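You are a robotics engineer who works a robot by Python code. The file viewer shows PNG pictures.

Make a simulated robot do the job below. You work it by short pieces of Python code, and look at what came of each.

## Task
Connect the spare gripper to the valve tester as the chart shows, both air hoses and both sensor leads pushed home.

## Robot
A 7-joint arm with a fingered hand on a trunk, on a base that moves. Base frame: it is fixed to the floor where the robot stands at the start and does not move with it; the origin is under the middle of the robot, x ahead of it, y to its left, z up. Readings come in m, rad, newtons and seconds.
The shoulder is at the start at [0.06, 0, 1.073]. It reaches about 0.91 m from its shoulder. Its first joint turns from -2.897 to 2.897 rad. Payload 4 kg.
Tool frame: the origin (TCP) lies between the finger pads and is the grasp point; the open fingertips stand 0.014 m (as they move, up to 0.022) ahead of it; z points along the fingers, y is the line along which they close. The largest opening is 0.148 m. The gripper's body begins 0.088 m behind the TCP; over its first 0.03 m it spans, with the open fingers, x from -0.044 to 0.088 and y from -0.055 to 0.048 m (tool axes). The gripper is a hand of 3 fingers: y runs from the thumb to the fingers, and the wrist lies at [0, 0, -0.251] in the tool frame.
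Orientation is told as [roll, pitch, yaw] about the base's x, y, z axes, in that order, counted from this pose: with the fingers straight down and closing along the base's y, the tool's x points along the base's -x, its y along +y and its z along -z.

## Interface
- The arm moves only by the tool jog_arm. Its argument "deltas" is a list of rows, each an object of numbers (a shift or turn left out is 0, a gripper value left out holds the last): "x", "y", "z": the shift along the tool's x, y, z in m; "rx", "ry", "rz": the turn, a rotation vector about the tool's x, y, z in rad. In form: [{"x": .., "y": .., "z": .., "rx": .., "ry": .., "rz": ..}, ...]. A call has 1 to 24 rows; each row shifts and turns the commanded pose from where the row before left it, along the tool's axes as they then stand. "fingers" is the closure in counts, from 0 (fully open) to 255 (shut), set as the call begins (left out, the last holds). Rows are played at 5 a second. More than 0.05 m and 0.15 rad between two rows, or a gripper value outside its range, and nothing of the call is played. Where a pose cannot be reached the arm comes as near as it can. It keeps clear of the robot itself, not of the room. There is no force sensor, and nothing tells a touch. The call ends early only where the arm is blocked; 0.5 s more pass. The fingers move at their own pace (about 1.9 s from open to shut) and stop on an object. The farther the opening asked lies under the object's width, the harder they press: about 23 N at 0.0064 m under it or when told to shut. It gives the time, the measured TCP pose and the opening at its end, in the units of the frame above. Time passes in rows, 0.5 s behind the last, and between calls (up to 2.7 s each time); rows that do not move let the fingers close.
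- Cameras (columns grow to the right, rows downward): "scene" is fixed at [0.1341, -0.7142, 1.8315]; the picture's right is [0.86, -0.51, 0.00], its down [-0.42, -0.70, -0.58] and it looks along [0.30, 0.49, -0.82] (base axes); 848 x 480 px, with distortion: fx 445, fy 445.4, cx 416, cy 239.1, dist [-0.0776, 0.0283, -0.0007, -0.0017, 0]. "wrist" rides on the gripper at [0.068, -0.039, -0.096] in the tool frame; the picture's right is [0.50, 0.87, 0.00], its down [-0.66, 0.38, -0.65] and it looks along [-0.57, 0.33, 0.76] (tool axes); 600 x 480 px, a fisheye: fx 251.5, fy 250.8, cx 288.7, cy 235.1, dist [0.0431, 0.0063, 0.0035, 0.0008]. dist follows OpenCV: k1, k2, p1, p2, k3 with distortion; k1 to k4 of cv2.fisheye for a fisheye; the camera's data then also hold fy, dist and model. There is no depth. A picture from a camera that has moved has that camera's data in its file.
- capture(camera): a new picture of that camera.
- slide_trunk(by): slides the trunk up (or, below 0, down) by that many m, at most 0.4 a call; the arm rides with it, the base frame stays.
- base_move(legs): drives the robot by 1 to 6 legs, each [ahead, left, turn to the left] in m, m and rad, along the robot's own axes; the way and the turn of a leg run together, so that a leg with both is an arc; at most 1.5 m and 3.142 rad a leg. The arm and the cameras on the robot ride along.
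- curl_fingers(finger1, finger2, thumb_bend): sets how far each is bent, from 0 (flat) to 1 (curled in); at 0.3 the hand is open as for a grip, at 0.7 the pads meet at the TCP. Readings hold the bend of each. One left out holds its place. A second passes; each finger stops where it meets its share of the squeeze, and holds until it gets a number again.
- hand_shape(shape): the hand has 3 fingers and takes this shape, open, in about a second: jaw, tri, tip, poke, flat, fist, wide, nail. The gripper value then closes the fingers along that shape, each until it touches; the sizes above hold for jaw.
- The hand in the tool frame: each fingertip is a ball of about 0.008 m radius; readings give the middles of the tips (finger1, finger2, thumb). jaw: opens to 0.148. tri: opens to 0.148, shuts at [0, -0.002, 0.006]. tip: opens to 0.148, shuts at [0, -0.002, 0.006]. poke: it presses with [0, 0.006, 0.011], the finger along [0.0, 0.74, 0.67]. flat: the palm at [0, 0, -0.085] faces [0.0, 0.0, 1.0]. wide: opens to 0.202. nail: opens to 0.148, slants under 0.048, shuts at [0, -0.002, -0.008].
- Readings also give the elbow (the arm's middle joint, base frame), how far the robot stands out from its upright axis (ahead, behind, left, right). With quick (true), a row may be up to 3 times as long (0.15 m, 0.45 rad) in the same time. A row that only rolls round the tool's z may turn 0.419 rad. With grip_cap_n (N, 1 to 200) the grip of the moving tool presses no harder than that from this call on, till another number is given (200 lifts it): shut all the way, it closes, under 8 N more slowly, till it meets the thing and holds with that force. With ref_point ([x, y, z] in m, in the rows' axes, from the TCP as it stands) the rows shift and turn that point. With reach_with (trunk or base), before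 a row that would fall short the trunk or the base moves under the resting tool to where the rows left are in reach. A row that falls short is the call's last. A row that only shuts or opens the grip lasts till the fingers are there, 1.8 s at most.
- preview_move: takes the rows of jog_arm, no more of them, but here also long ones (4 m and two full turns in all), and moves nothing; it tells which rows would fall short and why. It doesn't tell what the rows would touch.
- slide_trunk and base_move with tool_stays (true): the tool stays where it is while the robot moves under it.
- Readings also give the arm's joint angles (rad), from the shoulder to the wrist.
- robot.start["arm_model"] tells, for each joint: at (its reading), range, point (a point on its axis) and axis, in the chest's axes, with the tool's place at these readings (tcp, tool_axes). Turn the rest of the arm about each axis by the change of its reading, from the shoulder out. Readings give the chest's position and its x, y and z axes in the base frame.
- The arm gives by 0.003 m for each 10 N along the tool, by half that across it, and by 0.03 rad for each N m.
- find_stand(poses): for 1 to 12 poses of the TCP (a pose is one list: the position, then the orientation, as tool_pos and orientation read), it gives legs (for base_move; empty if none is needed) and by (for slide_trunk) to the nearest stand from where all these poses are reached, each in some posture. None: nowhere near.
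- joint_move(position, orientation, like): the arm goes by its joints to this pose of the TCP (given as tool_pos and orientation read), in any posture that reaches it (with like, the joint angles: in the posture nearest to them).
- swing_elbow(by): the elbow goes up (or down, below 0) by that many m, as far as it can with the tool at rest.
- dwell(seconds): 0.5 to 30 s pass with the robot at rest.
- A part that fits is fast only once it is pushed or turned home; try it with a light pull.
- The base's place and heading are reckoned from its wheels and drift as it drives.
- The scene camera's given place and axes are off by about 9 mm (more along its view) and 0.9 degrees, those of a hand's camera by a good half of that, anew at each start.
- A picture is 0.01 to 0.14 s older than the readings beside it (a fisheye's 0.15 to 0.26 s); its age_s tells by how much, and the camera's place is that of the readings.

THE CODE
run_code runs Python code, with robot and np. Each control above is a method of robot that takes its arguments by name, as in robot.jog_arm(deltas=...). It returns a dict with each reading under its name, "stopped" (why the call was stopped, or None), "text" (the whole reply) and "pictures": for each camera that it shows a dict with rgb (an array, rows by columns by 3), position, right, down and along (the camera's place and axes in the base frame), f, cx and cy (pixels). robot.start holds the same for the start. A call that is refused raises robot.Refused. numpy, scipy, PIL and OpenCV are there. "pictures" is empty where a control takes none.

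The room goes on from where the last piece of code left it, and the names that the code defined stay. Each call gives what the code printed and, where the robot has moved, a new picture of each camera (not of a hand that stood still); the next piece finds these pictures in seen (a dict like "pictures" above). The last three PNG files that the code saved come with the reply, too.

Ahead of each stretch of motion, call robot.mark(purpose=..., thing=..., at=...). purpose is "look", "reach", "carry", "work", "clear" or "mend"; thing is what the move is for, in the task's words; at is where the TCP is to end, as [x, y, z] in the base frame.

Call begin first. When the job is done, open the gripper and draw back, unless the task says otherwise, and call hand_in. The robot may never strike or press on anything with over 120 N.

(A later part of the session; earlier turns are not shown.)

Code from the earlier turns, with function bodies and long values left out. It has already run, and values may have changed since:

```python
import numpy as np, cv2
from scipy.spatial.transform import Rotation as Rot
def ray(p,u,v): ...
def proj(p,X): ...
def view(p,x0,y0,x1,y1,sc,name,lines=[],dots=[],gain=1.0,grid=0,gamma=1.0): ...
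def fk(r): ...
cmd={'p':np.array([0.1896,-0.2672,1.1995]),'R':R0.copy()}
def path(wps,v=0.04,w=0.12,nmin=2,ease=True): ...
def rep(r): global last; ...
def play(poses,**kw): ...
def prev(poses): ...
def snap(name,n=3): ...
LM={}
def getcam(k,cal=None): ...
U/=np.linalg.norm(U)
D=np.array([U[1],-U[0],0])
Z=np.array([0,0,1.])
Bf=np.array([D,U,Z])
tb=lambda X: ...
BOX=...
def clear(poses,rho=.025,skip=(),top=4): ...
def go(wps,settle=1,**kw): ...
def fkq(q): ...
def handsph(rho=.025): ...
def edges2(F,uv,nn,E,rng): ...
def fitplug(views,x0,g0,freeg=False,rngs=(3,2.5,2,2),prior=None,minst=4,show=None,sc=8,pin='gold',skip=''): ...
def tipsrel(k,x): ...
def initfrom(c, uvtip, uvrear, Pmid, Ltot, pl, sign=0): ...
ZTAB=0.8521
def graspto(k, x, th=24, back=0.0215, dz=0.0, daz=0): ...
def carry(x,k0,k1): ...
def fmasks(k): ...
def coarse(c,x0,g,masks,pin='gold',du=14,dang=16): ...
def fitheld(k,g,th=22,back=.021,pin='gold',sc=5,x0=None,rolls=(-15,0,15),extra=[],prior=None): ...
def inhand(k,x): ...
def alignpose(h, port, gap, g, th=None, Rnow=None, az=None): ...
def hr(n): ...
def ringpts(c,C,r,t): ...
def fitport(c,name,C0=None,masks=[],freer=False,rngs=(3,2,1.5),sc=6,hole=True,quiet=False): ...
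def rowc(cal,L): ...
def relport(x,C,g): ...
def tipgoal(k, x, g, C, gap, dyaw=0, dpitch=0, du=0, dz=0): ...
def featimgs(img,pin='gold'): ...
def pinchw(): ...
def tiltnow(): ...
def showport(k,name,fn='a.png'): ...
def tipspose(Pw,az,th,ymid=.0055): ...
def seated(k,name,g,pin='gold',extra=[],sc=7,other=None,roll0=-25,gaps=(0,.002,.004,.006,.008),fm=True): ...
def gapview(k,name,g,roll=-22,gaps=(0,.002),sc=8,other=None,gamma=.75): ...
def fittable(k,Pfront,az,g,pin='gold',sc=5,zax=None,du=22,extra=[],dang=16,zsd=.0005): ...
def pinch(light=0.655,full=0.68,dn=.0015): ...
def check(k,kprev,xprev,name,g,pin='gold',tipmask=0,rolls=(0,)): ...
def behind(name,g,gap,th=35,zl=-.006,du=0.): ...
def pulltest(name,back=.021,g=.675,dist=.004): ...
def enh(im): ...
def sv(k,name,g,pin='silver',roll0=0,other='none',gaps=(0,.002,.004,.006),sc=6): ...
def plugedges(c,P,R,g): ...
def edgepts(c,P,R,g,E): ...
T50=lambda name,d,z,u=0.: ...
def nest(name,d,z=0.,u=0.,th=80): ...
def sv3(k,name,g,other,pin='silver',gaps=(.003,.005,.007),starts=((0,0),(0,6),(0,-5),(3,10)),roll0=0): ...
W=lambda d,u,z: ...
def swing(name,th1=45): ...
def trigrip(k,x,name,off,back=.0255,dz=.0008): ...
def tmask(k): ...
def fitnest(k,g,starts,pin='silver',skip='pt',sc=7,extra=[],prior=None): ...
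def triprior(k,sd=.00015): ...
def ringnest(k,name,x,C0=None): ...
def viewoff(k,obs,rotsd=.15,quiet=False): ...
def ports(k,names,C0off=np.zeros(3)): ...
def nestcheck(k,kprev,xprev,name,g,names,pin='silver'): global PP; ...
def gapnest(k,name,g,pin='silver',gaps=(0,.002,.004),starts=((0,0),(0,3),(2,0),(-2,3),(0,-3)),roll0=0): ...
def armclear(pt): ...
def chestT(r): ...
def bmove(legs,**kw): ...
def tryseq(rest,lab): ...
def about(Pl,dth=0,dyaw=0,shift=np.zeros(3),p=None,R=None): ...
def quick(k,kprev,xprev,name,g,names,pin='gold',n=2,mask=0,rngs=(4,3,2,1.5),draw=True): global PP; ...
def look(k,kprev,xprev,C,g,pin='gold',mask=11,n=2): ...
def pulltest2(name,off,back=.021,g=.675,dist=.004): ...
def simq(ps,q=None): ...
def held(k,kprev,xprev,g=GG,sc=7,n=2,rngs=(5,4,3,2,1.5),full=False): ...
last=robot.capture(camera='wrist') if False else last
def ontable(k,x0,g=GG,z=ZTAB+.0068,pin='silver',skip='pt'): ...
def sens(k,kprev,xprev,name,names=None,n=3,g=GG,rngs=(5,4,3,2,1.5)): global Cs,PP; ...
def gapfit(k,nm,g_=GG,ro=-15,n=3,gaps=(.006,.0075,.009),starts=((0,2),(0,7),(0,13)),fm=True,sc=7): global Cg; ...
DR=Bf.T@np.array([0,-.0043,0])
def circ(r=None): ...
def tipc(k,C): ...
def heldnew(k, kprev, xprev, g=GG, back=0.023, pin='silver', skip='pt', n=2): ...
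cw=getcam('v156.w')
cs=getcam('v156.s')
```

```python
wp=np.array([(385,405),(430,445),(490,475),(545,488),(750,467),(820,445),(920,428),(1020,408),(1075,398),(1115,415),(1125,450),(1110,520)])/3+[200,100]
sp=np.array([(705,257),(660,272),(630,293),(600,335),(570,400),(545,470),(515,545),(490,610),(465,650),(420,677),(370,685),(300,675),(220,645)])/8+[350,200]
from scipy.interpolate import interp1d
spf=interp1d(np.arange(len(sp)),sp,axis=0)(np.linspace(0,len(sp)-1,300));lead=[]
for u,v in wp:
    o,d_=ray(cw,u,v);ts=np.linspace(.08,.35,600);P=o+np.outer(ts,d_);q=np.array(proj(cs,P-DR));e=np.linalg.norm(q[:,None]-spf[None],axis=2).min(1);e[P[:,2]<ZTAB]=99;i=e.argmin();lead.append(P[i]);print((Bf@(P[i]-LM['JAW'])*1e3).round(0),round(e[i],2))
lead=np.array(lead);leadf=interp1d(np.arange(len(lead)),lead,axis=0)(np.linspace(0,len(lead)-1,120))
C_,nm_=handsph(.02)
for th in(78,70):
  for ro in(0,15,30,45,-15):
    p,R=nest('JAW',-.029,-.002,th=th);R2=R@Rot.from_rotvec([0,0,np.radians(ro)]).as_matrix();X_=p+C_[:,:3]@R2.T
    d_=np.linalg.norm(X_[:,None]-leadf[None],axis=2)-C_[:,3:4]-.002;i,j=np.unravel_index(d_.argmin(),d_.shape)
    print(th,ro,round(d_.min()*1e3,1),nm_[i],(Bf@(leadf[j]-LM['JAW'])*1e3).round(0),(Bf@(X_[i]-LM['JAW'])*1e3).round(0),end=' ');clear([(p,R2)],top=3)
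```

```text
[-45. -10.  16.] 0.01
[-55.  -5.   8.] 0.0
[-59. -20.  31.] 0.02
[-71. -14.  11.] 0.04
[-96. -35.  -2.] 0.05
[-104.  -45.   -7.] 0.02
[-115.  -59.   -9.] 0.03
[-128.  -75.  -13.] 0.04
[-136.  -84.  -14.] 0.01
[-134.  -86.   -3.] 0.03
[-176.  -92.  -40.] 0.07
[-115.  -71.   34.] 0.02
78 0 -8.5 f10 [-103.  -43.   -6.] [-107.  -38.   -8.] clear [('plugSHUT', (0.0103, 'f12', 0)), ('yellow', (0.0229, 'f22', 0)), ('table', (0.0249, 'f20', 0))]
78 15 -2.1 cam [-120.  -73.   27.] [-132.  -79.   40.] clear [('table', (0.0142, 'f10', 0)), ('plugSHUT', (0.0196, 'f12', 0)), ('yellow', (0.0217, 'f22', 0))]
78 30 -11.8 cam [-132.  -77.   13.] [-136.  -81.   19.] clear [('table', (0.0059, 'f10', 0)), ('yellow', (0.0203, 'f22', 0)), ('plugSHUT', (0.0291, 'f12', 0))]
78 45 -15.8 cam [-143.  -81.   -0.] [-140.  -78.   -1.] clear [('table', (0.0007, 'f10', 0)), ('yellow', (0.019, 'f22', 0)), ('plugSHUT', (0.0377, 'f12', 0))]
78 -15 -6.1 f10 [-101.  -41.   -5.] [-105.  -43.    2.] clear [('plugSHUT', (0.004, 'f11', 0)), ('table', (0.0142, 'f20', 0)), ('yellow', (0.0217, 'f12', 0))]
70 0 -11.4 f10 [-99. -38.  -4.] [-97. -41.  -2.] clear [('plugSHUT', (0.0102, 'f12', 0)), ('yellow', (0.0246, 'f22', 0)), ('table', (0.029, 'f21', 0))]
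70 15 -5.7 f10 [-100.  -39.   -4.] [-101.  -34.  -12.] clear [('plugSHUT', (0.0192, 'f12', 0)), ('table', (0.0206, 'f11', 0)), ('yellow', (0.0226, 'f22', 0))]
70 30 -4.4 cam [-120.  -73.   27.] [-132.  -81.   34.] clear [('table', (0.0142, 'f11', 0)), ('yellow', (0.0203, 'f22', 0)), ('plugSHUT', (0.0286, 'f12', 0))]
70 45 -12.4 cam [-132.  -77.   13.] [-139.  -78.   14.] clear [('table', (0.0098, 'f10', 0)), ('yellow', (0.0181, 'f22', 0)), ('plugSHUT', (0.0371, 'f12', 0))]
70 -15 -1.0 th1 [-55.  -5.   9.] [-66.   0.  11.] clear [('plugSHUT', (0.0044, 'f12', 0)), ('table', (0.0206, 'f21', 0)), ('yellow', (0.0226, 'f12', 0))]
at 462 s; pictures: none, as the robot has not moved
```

```python
TP=77;OFF=Bf.T@np.array([0,.0003,0])
wa=swing('JAW')[0];tg=nest('JAW',-.0315,-.002,th=TP);tg=(tg[0]+OFF,tg[1]);fin=nest('JAW',-.012,-.003,th=TP)
pr=prev(path([wa,tg,fin],v=.01,w=.07))
if 'every row' in pr['text']:
    rep(robot.curl_fingers(finger1=.63,finger2=.63))
    go([wa],v=.008,w=.07,settle=0)
    rep(robot.curl_fingers(finger1=.625,finger2=.625,thumb_bend=.615))
    mid=nest('JAW',-.043,.002,th=64);ps=path([mid,tg],v=.008,w=.06);clear(ps)
    r=play(ps+[ps[-1]]*2);offp=Bf.T@np.array([-.001,0,-.0012])
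    x157=gapfit('v157','JAW',ro=6,gaps=(.004,.006,.008),starts=((0,0),(0,5),(4,6)),fm=False);tipc('v157',Cg)
```

```text
every row is in reach
fingertips at the last pose, as now bent (base frame): [[0.566, -0.203, 0.892], [0.572, -0.179, 0.893], [0.522, -0.18, 0.886]]
t 463.0 stopped None pos [0.5602, -0.1879, 0.9208] meas-cmd mm [ 0.1 -1.1 -1.2] fk-cmd [1.1 0.4 0.2] rot err deg [ 0.2  -0.2  -0.01]
  q [-0.379, 0.942, -1.012, 1.998, -1.407, -0.742, -1.501] bend [0.63, 0.63, 1.0] tips [[0.0178, 0.0096, 0.006], [-0.0172, 0.0103, 0.0059], [-0.0008, 0.0269, -0.038]] w 0.0363
t 464.8 stopped None pos [0.5335, -0.183, 0.9247] meas-cmd mm [-0.6 -1.  -0.9] fk-cmd [-0.5 -0.6  0.5] rot err deg [-0.05 -0.2  -0.09]
  q [-0.447, 0.995, -1.025, 2.304, -0.709, -0.965, -2.084] bend [0.63, 0.63, 0.99] tips [[0.0178, 0.0096, 0.006], [-0.0181, 0.0098, 0.0055], [-0.0008, 0.0269, -0.038]] w 0.0362
t 466.1 stopped None pos [0.5336, -0.1829, 0.9245] meas-cmd mm [-0.5 -0.9 -1.1] fk-cmd [ 0.1 -0.5  0. ] rot err deg [ 0.15 -0.13 -0.04]
  q [-0.445, 0.995, -1.023, 2.302, -0.71, -0.965, -2.084] bend [0.62, 0.62, 0.62] tips [[0.0191, 0.0124, 0.0061], [-0.0197, 0.0107, 0.0053], [-0.0001, -0.0141, 0.0002]] w 0.0179
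clear [('plugSHUT', (0.0117, 'f12', 11)), ('yellow', (0.0257, 'f12', 11)), ('table', (0.0257, 'f21', 11)), ('rail', (0.0597, 'f12', 11))]
t 469.2 stopped None pos [0.544, -0.1851, 0.9051] meas-cmd mm [-0.9 -1.  -1.8] fk-cmd [-0.9 -0.8 -0.6] rot err deg [ 0.27 -0.13 -0.38]
  q [-0.328, 1.368, -0.726, 2.3, 0.129, -1.611, -2.354] bend [0.62, 0.62, 0.62] tips [[0.0194, 0.0107, 0.0057], [-0.0197, 0.0107, 0.0053], [0.0002, -0.0243, 0.0053]] w 0.0261
ring off [-1.1  0.1 -1.3]
gap 5.9 mm yaw 0.4 pitch 3.2 roll 13 off -0.1 0.5 score 7.6
v157 tips in plug frame mm [[-28.5, -19.4, -10.0], [-28.3, 19.7, -9.8]]
fk lag [-0.8 -0.9 -0.6]
tips vs ring [[-33.6, -19.8, -11.6], [-33.8, 19.3, -11.4], [-26.1, -0.8, 22.7]] centre (u,z) [-0.3  0. ] r 22.7
at 469 s; pictures: scene, wrist, a.png
```

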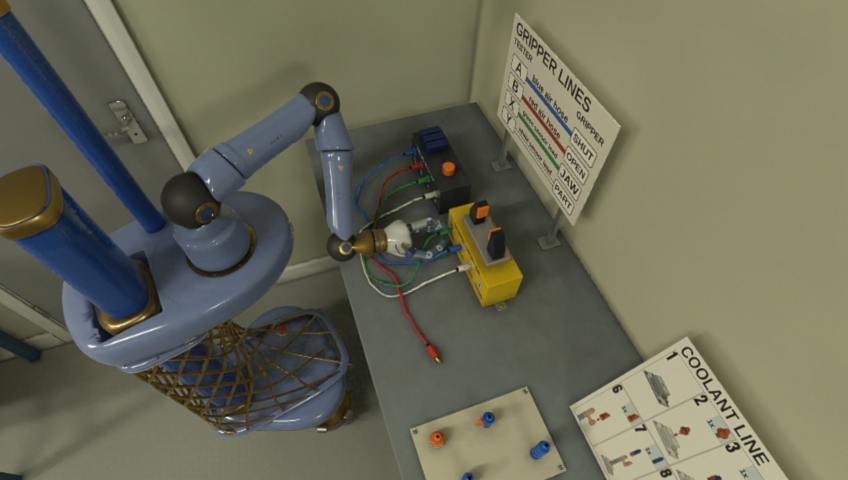

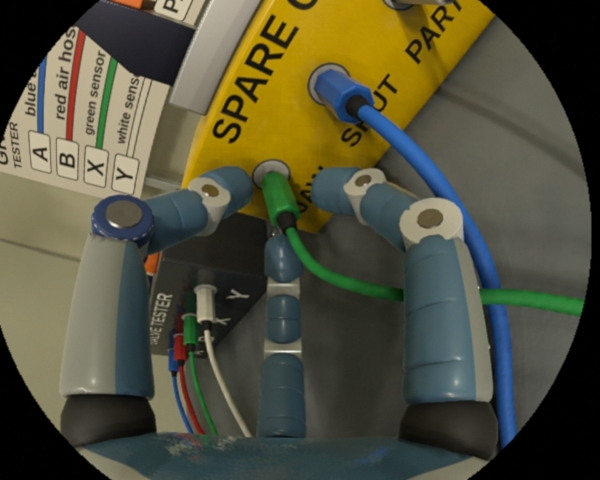

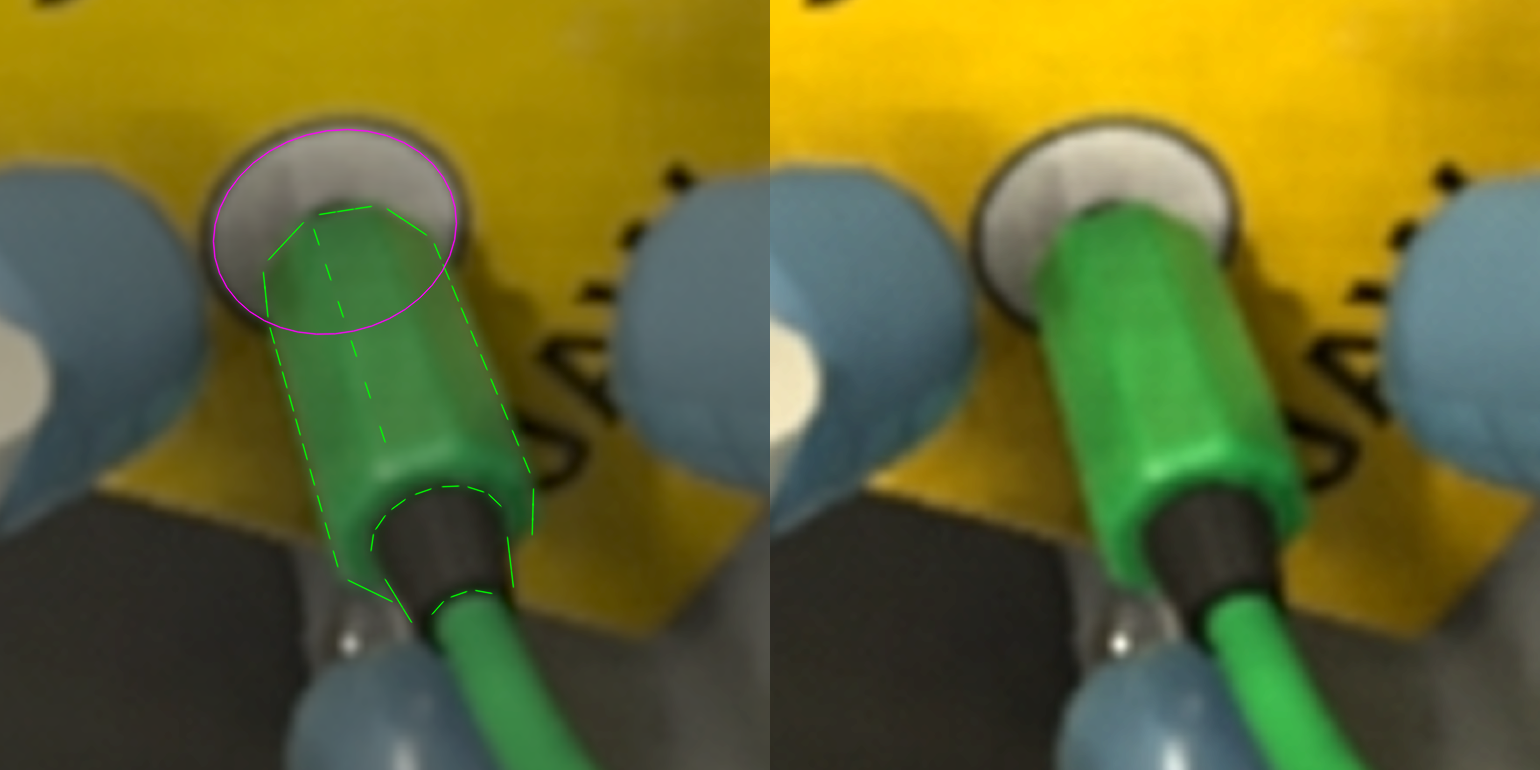

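```python
go([(cmd['p']+.003*D+.0002*U-.0016*Z,None)],v=.003,settle=0)
rep(robot.curl_fingers(finger1=.692,finger2=.692,thumb_bend=.655));rep(robot.dwell(seconds=.5));circ()
x158=gapfit('v158','JAW',ro=10,gaps=(.005,.006),starts=((0,0),(0,-4),(0,4)),fm=False);cc=tipc('v158',Cg)
```

```text
t 470.0 stopped None pos [0.5468, -0.1849, 0.904] meas-cmd mm [-1.1 -0.3 -1.3] fk-cmd [-0.5 -0.9 -0.3] rot err deg [ 0.27 -0.13 -0.38]
  q [-0.328, 1.37, -0.728, 2.288, 0.127, -1.6, -2.354] bend [0.62, 0.62, 0.62] tips [[0.0194, 0.0107, 0.0057], [-0.0197, 0.0107, 0.0053], [0.0002, -0.0243, 0.0053]] w 0.026
t 471.3 stopped None pos [0.547, -0.185, 0.9039] meas-cmd mm [-0.9 -0.4 -1.4] fk-cmd [ 0.3 -0.8  0.4] rot err deg [ 0.18 -0.22 -0.15]
  q [-0.326, 1.37, -0.728, 2.286, 0.126, -1.604, -2.353] bend [0.69, 0.69, 0.65] tips [[0.0092, 0.0056, 0.0078], [-0.0095, 0.004, 0.0066], [-0.0003, -0.019, 0.0068]] w 0.0097
t 471.8 stopped None pos [0.5468, -0.1869, 0.905] meas-cmd mm [-1.1 -2.3 -0.3] fk-cmd [ 0.7 -0.9  0. ] rot err deg [ 0.18 -0.22 -0.26]
  q [-0.326, 1.37, -0.728, 2.285, 0.126, -1.602, -2.353] bend [0.69, 0.69, 0.65] tips [[0.0097, 0.0057, 0.0065], [-0.008, 0.0048, 0.0048], [0.0004, -0.0179, 0.0055]] w 0.0099
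tips circle centre [ 1.4 -4.6] r 13.3
ring off [-1.3  0.9 -0.7]
gap 5.4 mm yaw 0.8 pitch -2.7 roll 7 off -0.1 -0.0 score 8.5
v158 tips in plug frame mm [[-22.0, -10.3, -10.0], [-23.2, 7.4, -8.7]]
fk lag [ 0.8 -0.8  0. ]
tips vs ring [[-27.8, -10.8, -8.6], [-29.2, 6.9, -7.3], [-23.5, -1.6, 14.7]] centre (u,z) [-2.6  1.6] r 13.1
at 472 s; pictures: scene, wrist, a.png
```

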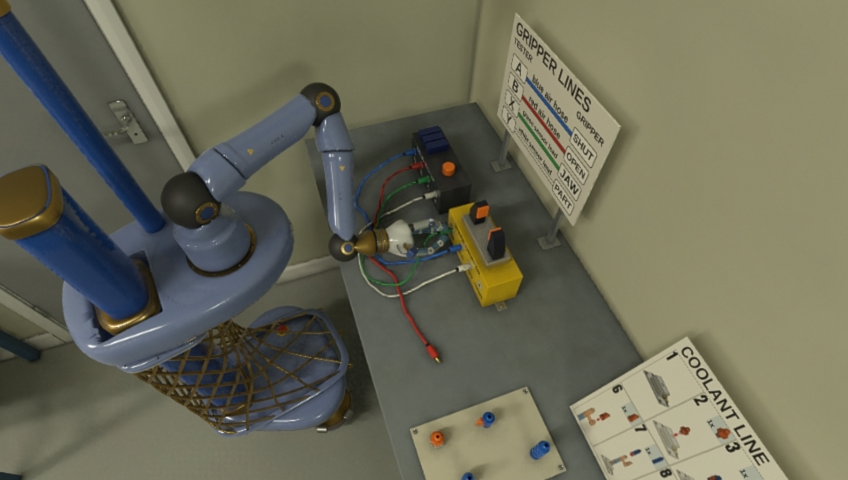

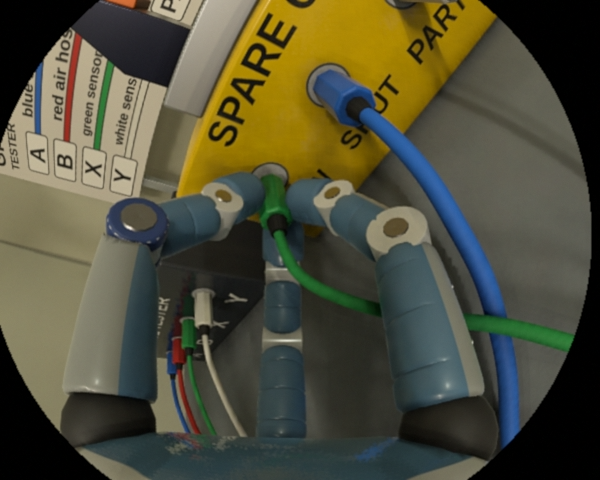

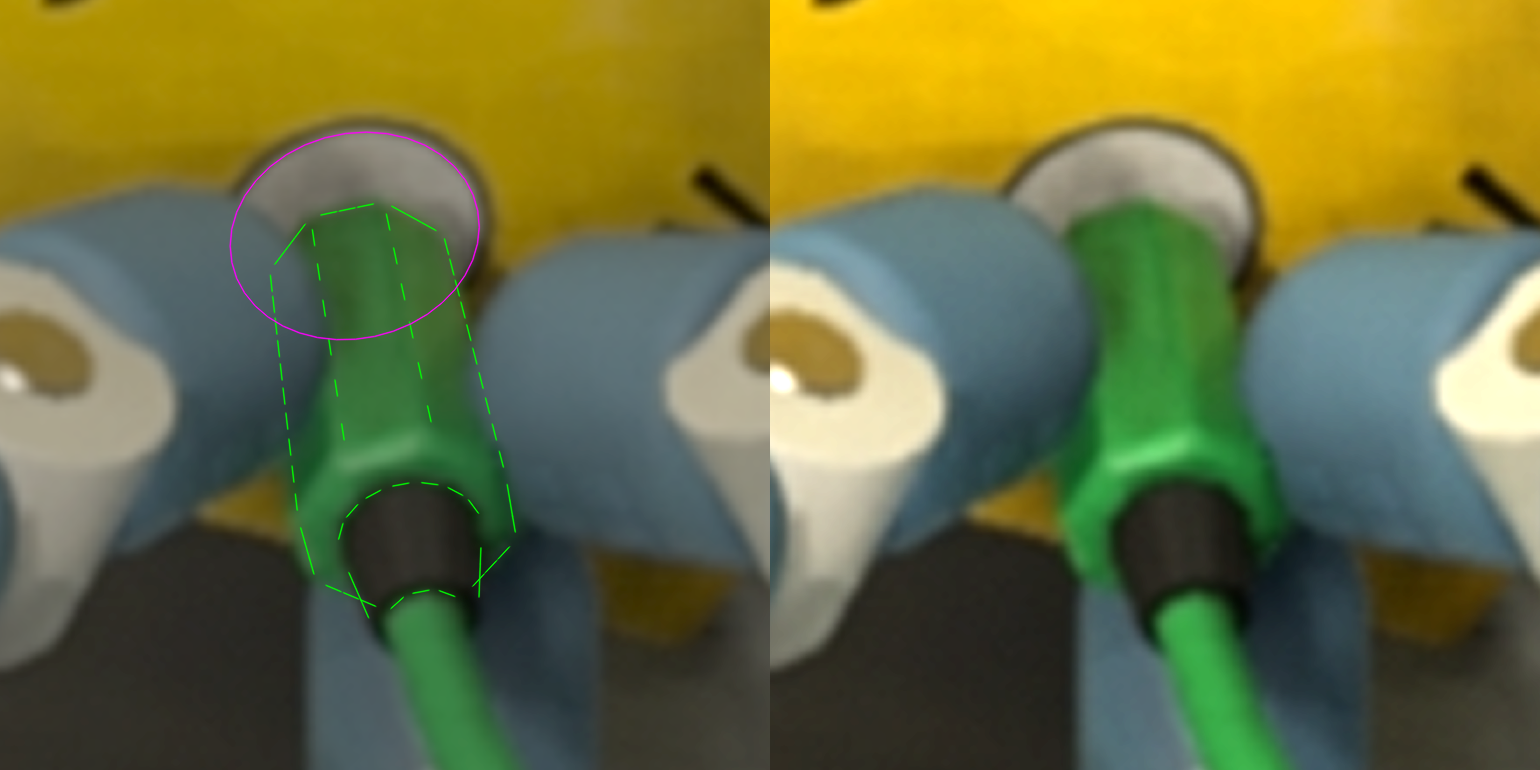

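```python
rep(robot.curl_fingers(finger1=.72,finger2=.72,thumb_bend=.685));rep(robot.dwell(seconds=.5));circ()
x159=gapfit('v159','JAW',ro=7,gaps=(.005,.006),starts=((0,0),(0,-4),(0,4)),fm=False);cc=tipc('v159',Cg)
```

```text
t 472.7 stopped None pos [0.5475, -0.1862, 0.9061] meas-cmd mm [-0.4 -1.6  0.8] fk-cmd [ 0.5 -0.8  1.6] rot err deg [-0.02 -0.59 -0.15]
  q [-0.326, 1.372, -0.728, 2.285, 0.131, -1.609, -2.354] bend [0.68, 0.68, 0.69] tips [[0.008, 0.0075, 0.0065], [-0.009, 0.0074, 0.0055], [-0.0001, -0.0142, 0.0083]] w 0.0081
t 473.2 stopped None pos [0.5475, -0.1862, 0.906] meas-cmd mm [-0.4 -1.6  0.7] fk-cmd [ 0.5 -0.8  1.5] rot err deg [-0.02 -0.59 -0.15]
  q [-0.326, 1.372, -0.728, 2.285, 0.131, -1.609, -2.354] bend [0.68, 0.68, 0.69] tips [[0.008, 0.0075, 0.0065], [-0.009, 0.0074, 0.0055], [-0.0001, -0.0142, 0.0083]] w 0.0081
tips circle centre [-0.4 -1.7] r 12.5
ring off [-1.5  0.9 -1.3]
gap 5.0 mm yaw 0.1 pitch 1.1 roll 10 off 0.0 0.2 score 7.8
v159 tips in plug frame mm [[-23.0, -8.9, -8.5], [-23.8, 8.1, -8.1]]
fk lag [ 0.7 -0.6  1.5]
tips vs ring [[-27.8, -8.9, -8.9], [-28.7, 8.1, -8.5], [-21.4, -0.9, 11.9]] centre (u,z) [-0.6 -0.1] r 12.1
at 473 s; pictures: scene, wrist, a.png
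```

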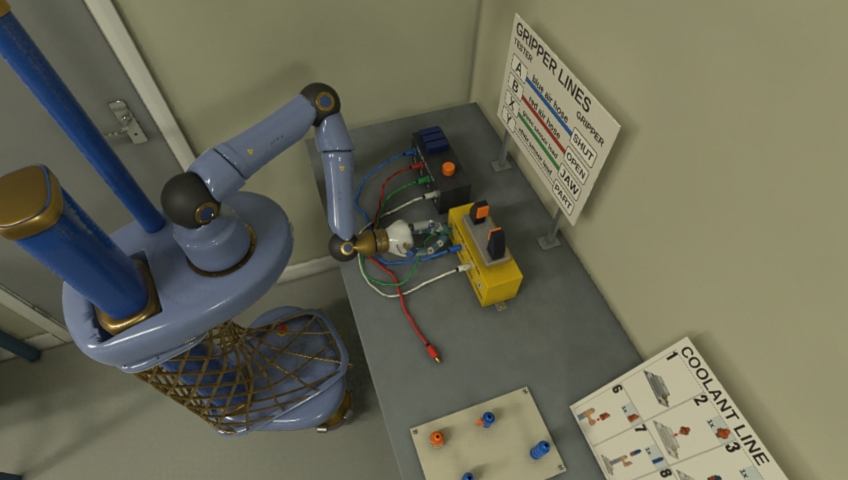

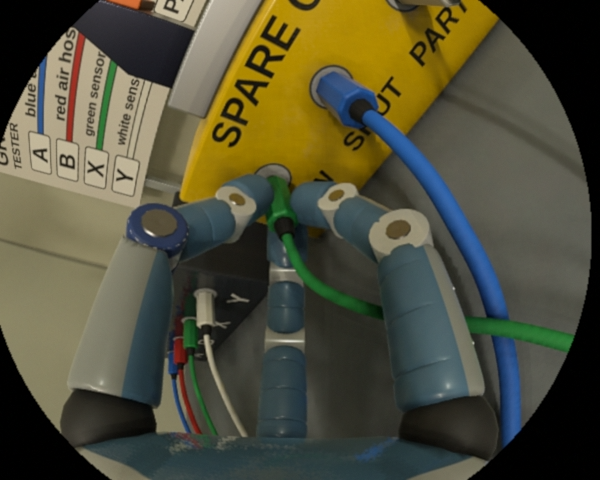

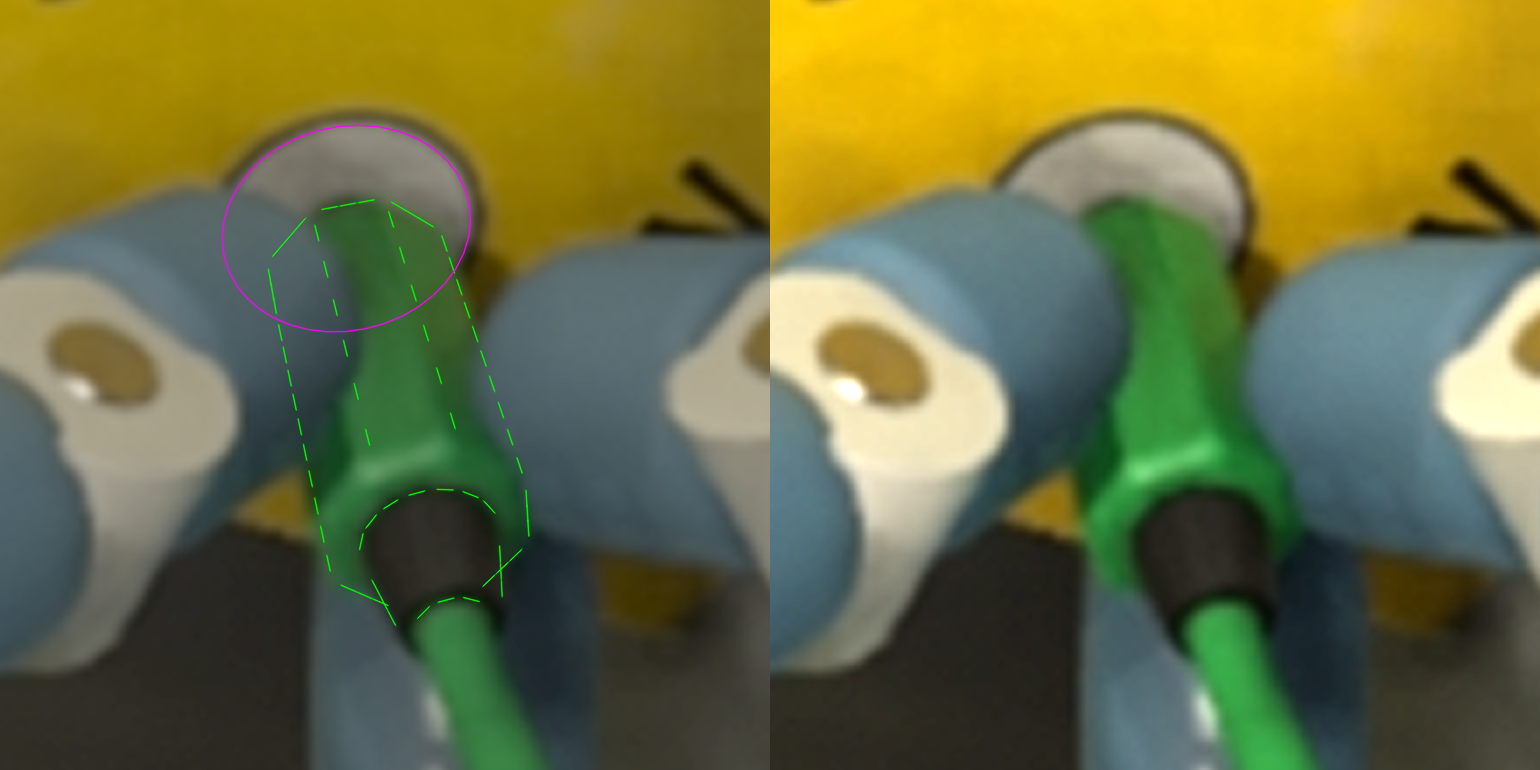

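```python
import inspect
print(cmd['p'], last.get('tool_pos'), tb(cmd['p']))
print(BOX)
```

```text
[ 0.5479 -0.1846  0.9053] [0.5475, -0.1862, 0.906] [-0.0342  0.1746  0.0526]
{'yellow': ([0, -0.032, 0], [0.09, 0.208, 0.098]), 'rail': ([0.013, 0.011, 0.09], [0.076, 0.164, 0.123]), 'jaws': ([0.02, 0.015, 0.12], [0.07, 0.16, 0.205]), 'tester': ([0, 0.269, 0], [0.09, 0.508, 0.098]), 'valves': ([0.013, 0.4, 0.09], [0.075, 0.49, 0.124]), 'button': ([0.026, 0.314, 0.09], [0.066, 0.354, 0.122]), 'chart': ([0.238, 0.02, 0.14], [0.25, 0.46, 0.455]), 'postR': ([0.235, 0.07, 0], [0.26, 0.095, 0.15]), 'postL': ([0.235, 0.372, 0], [0.26, 0.398, 0.15]), 'wall': ([0.31, -2, -1], [0.5, 2, 2]), 'plate': ([-0.257, -0.45, 0], [0.016, -0.243, 0.005]), 'nozzles': ([-0.23, -0.42, 0], [0, -0.265, 0.09]), 'cchart': ([0.08, -0.8, 0], [0.29, -0.312, 0.27]), 'table': ([-0.3, -2, -0.03], [0.3, 0.69, 0]), 'plugA': ([-0.04, np.float64(0.4661248669203778), 0.046], [0, np.float64(0.4821248669203778), 0.064]), 'plugSHUT': ([-0.04, np.float64(0.10802627685700977), 0.046], [0, np.float64(0.12402627685700979), 0.064]), 'plugY': ([-0.04, np.float64(0.2918027593761103), 0.046], [0, np.float64(0.3078027593761103), 0.064]), 'plugPART': ([-0.04, np.float64(0.05001691312719675), 0.046], [0, np.float64(0.06601691312719675), 0.064]), 'plugB': ([-0.04, np.float64(0.4080078567322286), 0.046], [0, np.float64(0.4240078567322286), 0.064]), 'plugX': ([-0.04, np.float64(0.349901802780433), 0.046], [0, np.float64(0.365901802780433), 0.064])}
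at 473 s; pictures: none, as the robot has not moved
```

```python
robot.mark(purpose='work',thing='green sensor lead plug, push home in JAW',at=(cmd['p']+.0105*D).tolist())
r=go([(cmd['p']+.0105*D+.0003*U,None)],v=.0018,settle=2)
x160=gapfit('v160','JAW',ro=10,gaps=(0,.002,.004),starts=((0,0),(0,3),(0,-3)),fm=False)
circ();tipc('v160',Cg)
```

```text
t 475.3 stopped None pos [0.5541, -0.1876, 0.9055] meas-cmd mm [-4.1 -1.   0.2] fk-cmd [-3.5 -0.4  2.3] rot err deg [ 0.01 -0.48 -0.26]
  q [-0.328, 1.368, -0.733, 2.265, 0.127, -1.583, -2.354] bend [0.68, 0.68, 0.69] tips [[0.0073, 0.0076, 0.0063], [-0.0082, 0.0076, 0.0066], [0.0003, -0.0134, 0.0067]] w 0.008
ring off [-0.9  0.3 -0.6]
gap 1.1 mm yaw 1.0 pitch 1.8 roll 5 off -0.1 0.0 score 8.7
v160 tips in plug frame mm [[-21.2, -7.6, -7.9], [-20.6, 7.9, -8.0]]
fk lag [-3.4 -1.1  2.3]
tips circle centre [-0.5 -1.5] r 11.9
tips vs ring [[-21.9, -8.1, -8.7], [-21.6, 7.4, -8.7], [-17.0, -1.2, 11.7]] centre (u,z) [-0.4  0.1] r 11.7
at 475 s; pictures: scene, wrist, a.png
```

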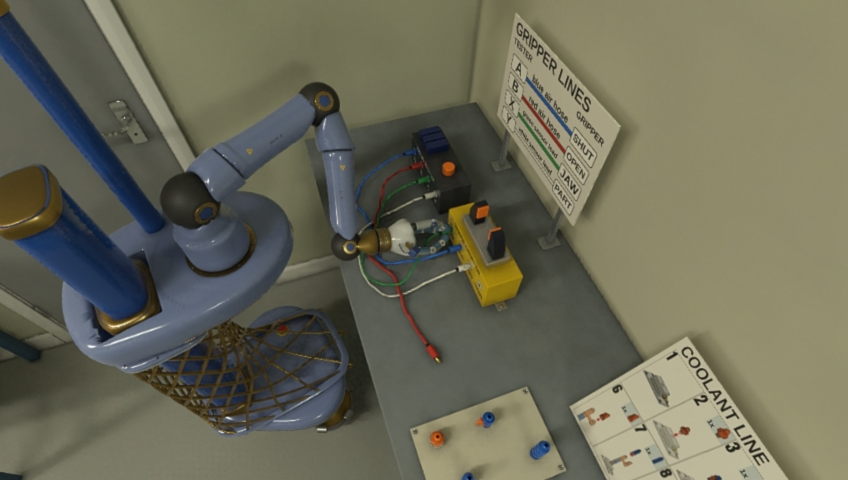

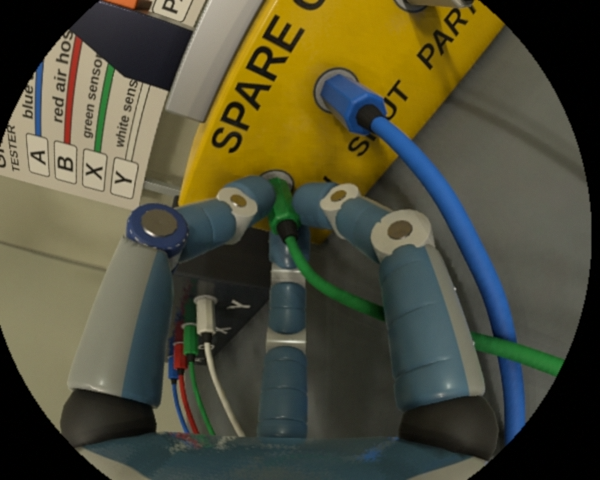

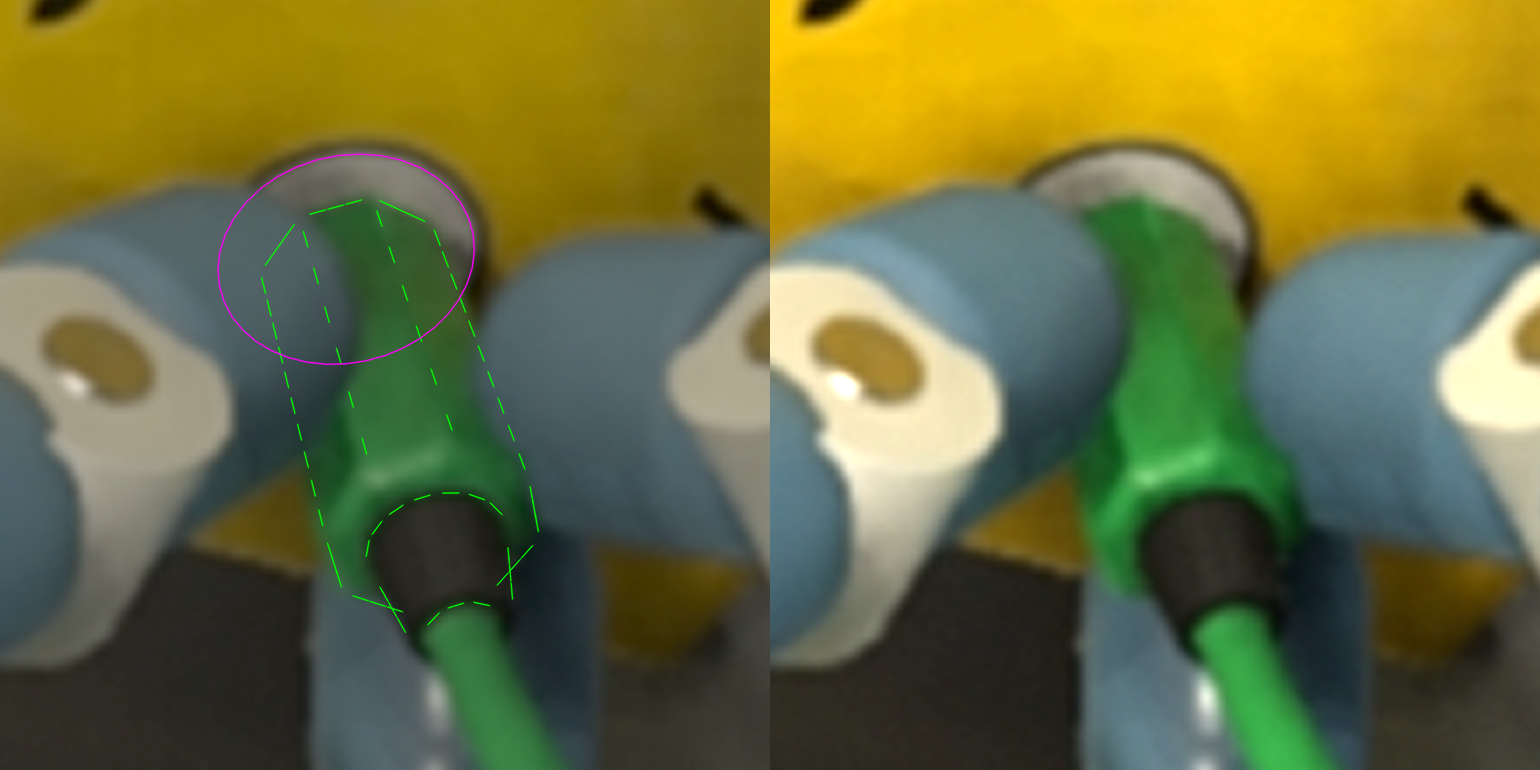

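```python
r=go([(cmd['p']+.003*D,None)],v=.0018,settle=2)
x161=gapfit('v161','JAW',ro=5,gaps=(0,.001,.002),starts=((0,0),(0,3),(0,-3)),fm=False)
circ();tipc('v161',Cg)
```

```text
t 476.6 stopped None pos [0.5555, -0.1881, 0.9022] meas-cmd mm [-5.6 -0.8 -3.1] fk-cmd [-5.3 -0.5 -0.7] rot err deg [ 0.22 -0.06 -0.32]
  q [-0.326, 1.37, -0.733, 2.258, 0.122, -1.573, -2.353] bend [0.7, 0.69, 0.66] tips [[0.0081, 0.0047, 0.0053], [-0.0094, 0.0038, 0.006], [0.0007, -0.0172, 0.0063]] w 0.0076
ring off [-0.9  0.  -1. ]
gap 0.1 mm yaw -0.3 pitch -0.8 roll 3 off -0.1 -0.1 score 8.5
v161 tips in plug frame mm [[-20.7, -9.1, -8.5], [-19.8, 8.4, -7.7]]
fk lag [-5.  -1.6 -0.7]
tips circle centre [-0.2 -4.7] r 12.5
tips vs ring [[-21.0, -9.0, -8.4], [-20.0, 8.5, -7.6], [-15.0, -1.8, 12.8]] centre (u,z) [-0.7  0.6] r 12.2
at 477 s; pictures: scene, wrist, a.png
```

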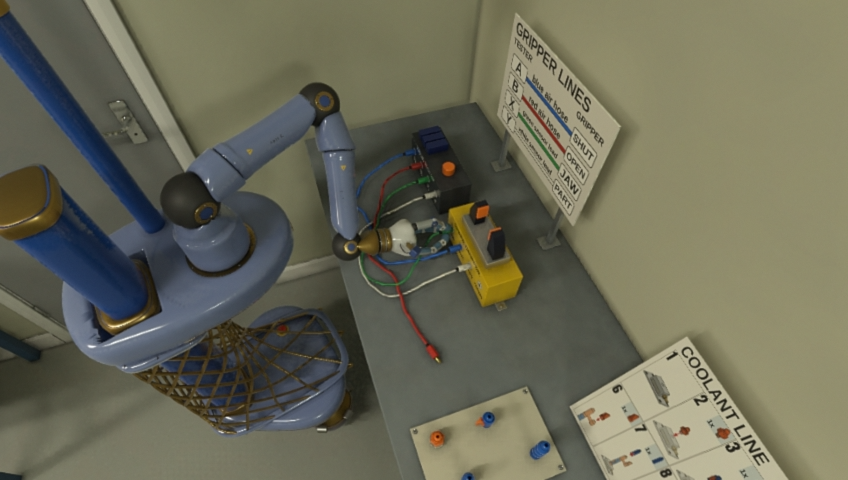

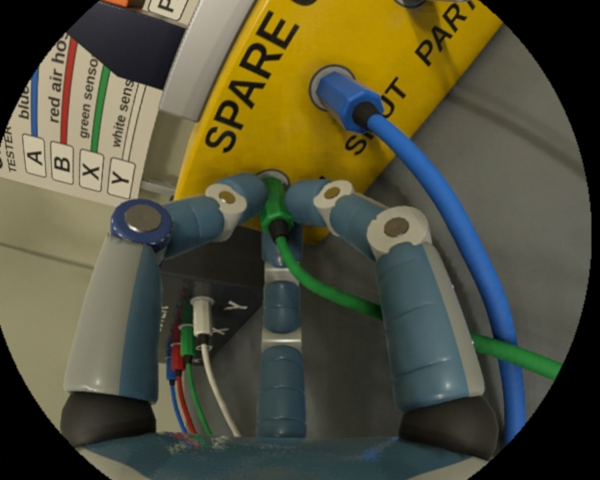

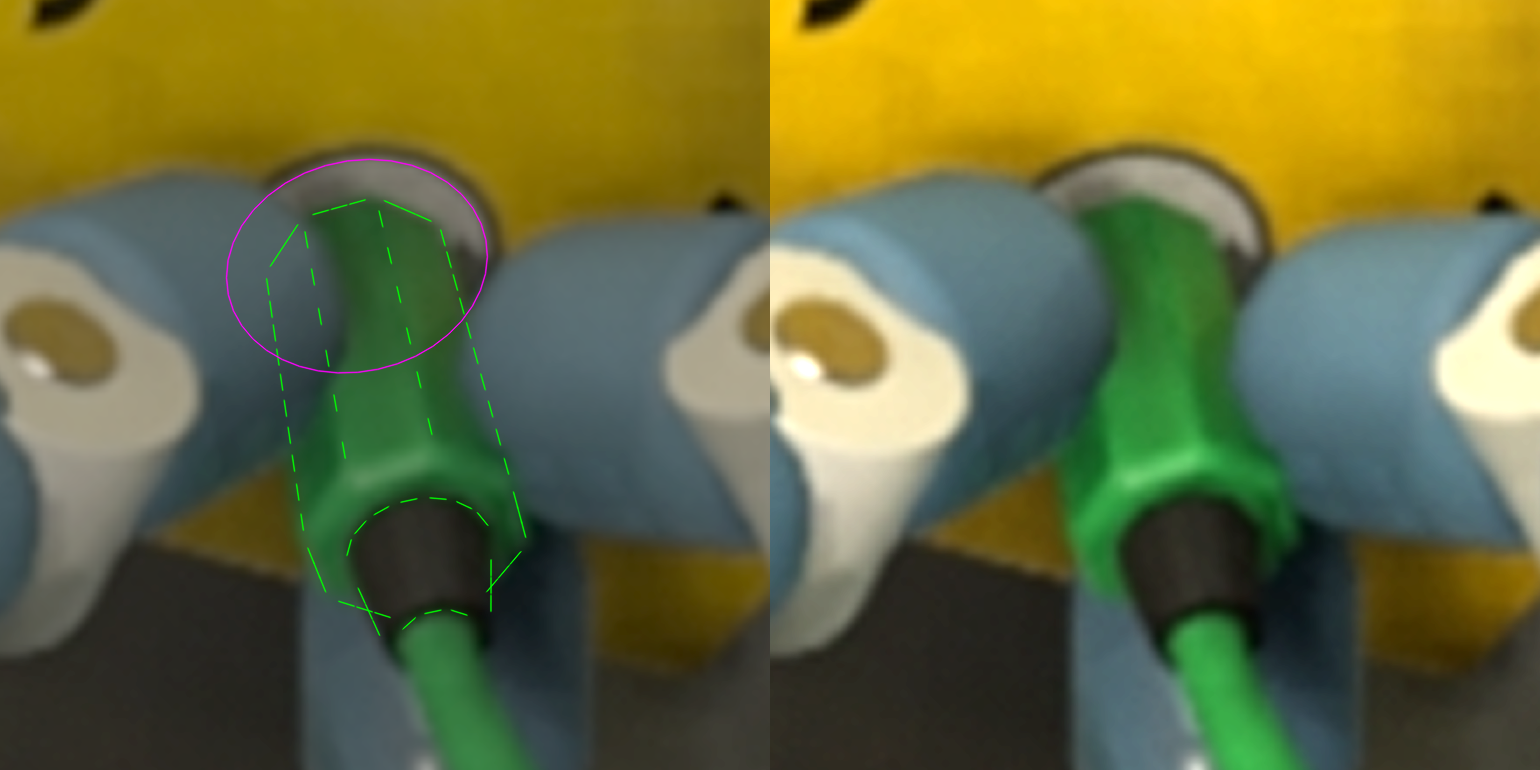

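```python
r=go([(cmd['p']+.0008*D,None)],v=.0018,settle=1)
print('lag',(Bf@(fk(last)[0]-cmd['p'])*1e3).round(1))
robot.mark(purpose='work',thing='green sensor lead plug in JAW, light pull',at=(cmd['p']-.0082*D).tolist())
r=go([(cmd['p']-.0082*D,None)],v=.003,settle=2)
x162=gapfit('v162','JAW',ro=5,gaps=(0,.001,.003),starts=((0,0),(0,3),(0,-3)),fm=False)
circ();tipc('v162',Cg)
```

```text
t 477.3 stopped None pos [0.5561, -0.1876, 0.903] meas-cmd mm [-5.8 -0.1 -2.3] fk-cmd [-5.6 -0.2  0.3] rot err deg [ 0.22 -0.06 -0.32]
  q [-0.326, 1.368, -0.733, 2.258, 0.122, -1.573, -2.353] bend [0.7, 0.69, 0.67] tips [[0.0081, 0.0047, 0.0053], [-0.0094, 0.0038, 0.006], [0.0002, -0.0162, 0.0067]] w 0.0075
lag [-5.5 -1.4  0.3]
t 479.0 stopped None pos [0.5546, -0.1874, 0.9031] meas-cmd mm [ 0.7 -1.7 -2.2] fk-cmd [-0.  -1.1 -0.3] rot err deg [ 0.21 -0.35 -0.21]
  q [-0.328, 1.37, -0.731, 2.267, 0.127, -1.585, -2.353] bend [0.7, 0.69, 0.67] tips [[0.0088, 0.0026, 0.0053], [-0.0088, 0.0031, 0.0062], [-0.0009, -0.0168, 0.008]] w 0.0077
ring off [-1.4  0.8 -1. ]
gap 0.4 mm yaw -0.6 pitch -3.1 roll 5 off -0.0 0.1 score 9.0
v162 tips in plug frame mm [[-21.2, -9.8, -6.9], [-20.6, 7.8, -7.4]]
fk lag [ 0.2 -1.1 -0.3]
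tips circle centre [-0.2 -5. ] r 11.8
tips vs ring [[-22.0, -9.5, -5.4], [-21.2, 8.1, -6.0], [-15.1, 0.0, 12.9]] centre (u,z) [-0.5  1.5] r 11.4
at 479 s; pictures: scene, wrist, a.png
```

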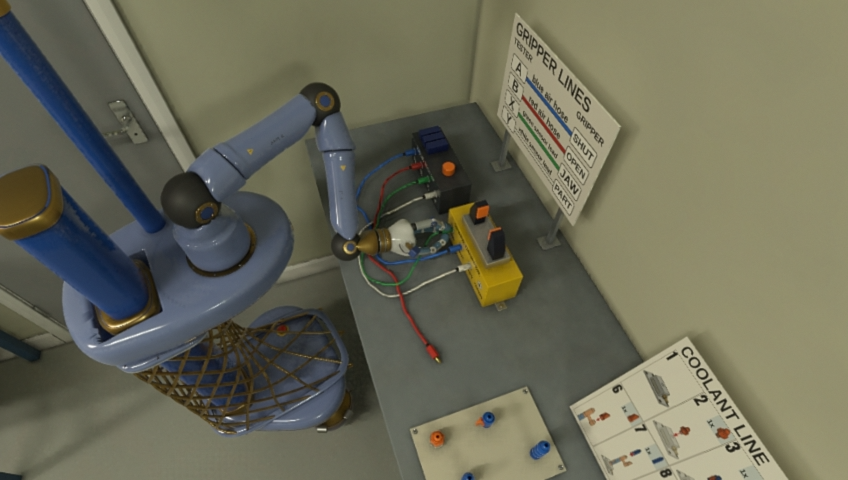

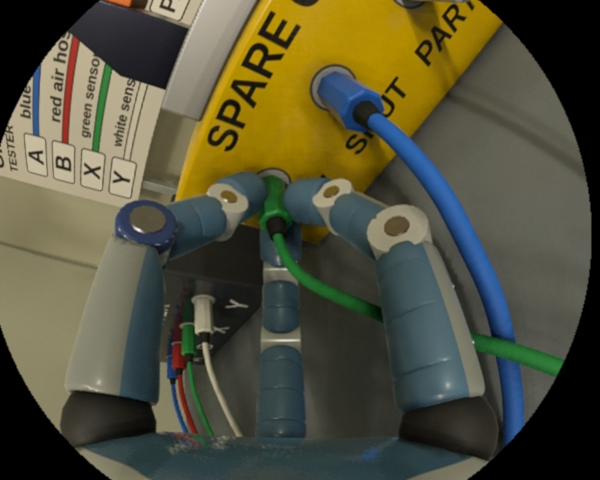

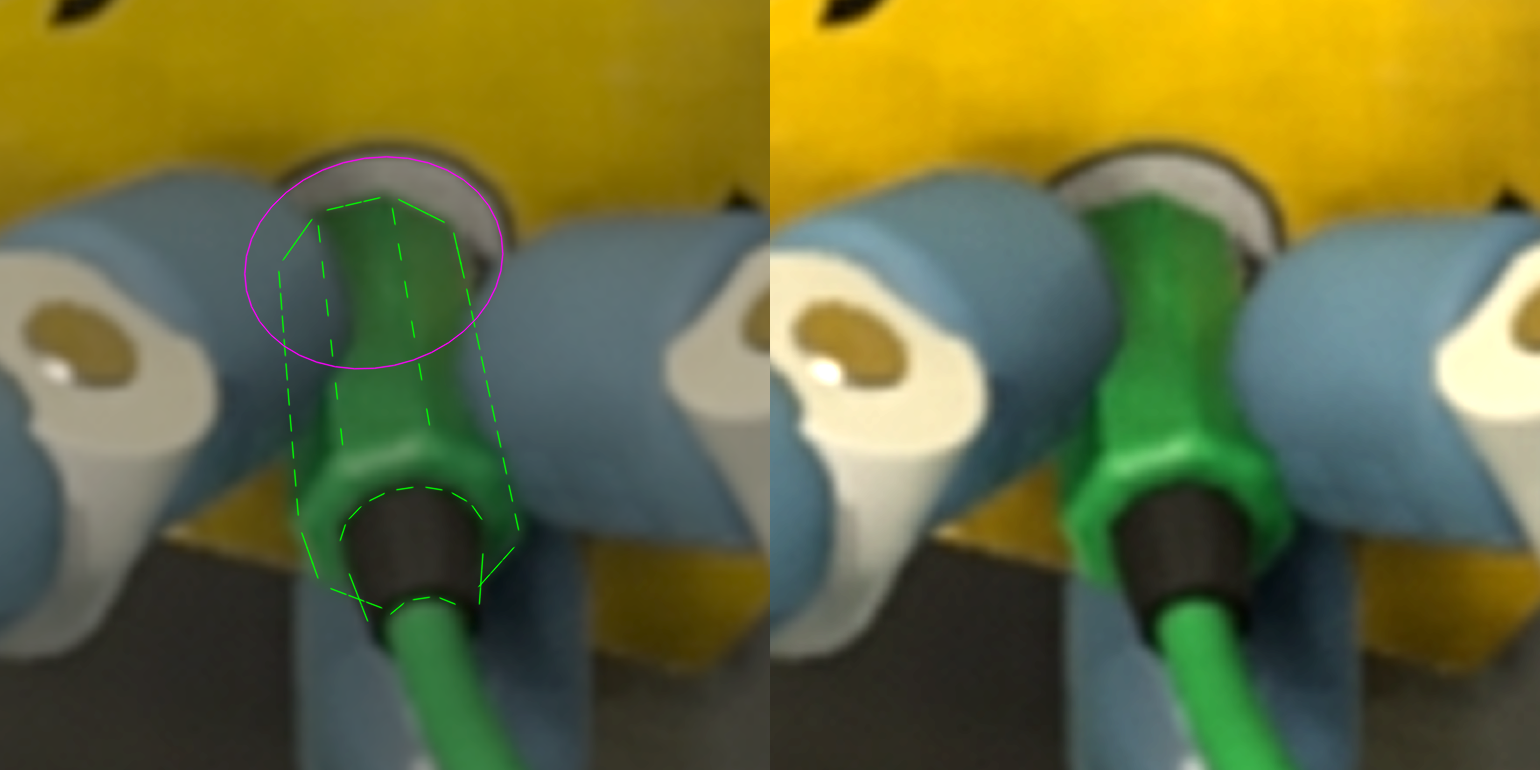

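```python
r=go([(cmd['p']-.0016*D,None)],v=.002,settle=2)
x163=gapfit('v163','JAW',ro=5,gaps=(0,.001,.003),starts=((0,0),(0,3),(0,-3)),fm=False)
circ();tipc('v163',Cg)
```

```text
t 479.9 stopped None pos [0.5542, -0.1874, 0.9033] meas-cmd mm [ 1.8 -2.1 -2. ] fk-cmd [ 0.9 -1.2 -0.1] rot err deg [ 0.24 -0.24 -0.21]
  q [-0.33, 1.37, -0.733, 2.271, 0.126, -1.587, -2.351] bend [0.7, 0.69, 0.67] tips [[0.0088, 0.0026, 0.0053], [-0.0088, 0.0031, 0.0062], [0.0001, -0.0183, 0.0073]] w 0.0077
ring off [-1.5  1.  -1.1]
gap 0.0 mm yaw -0.7 pitch -3.7 roll 6 off 0.1 0.1 score 9.3
v163 tips in plug frame mm [[-22.4, -10.1, -7.0], [-21.7, 7.5, -7.6]]
fk lag [ 1.2 -1.  -0.1]
tips circle centre [-0.2 -5.9] r 12.4
tips vs ring [[-22.9, -9.7, -5.3], [-22.1, 7.9, -5.9], [-16.3, -1.1, 14.7]] centre (u,z) [-0.6  2.6] r 12.1
at 480 s; pictures: scene, wrist, a.png
```

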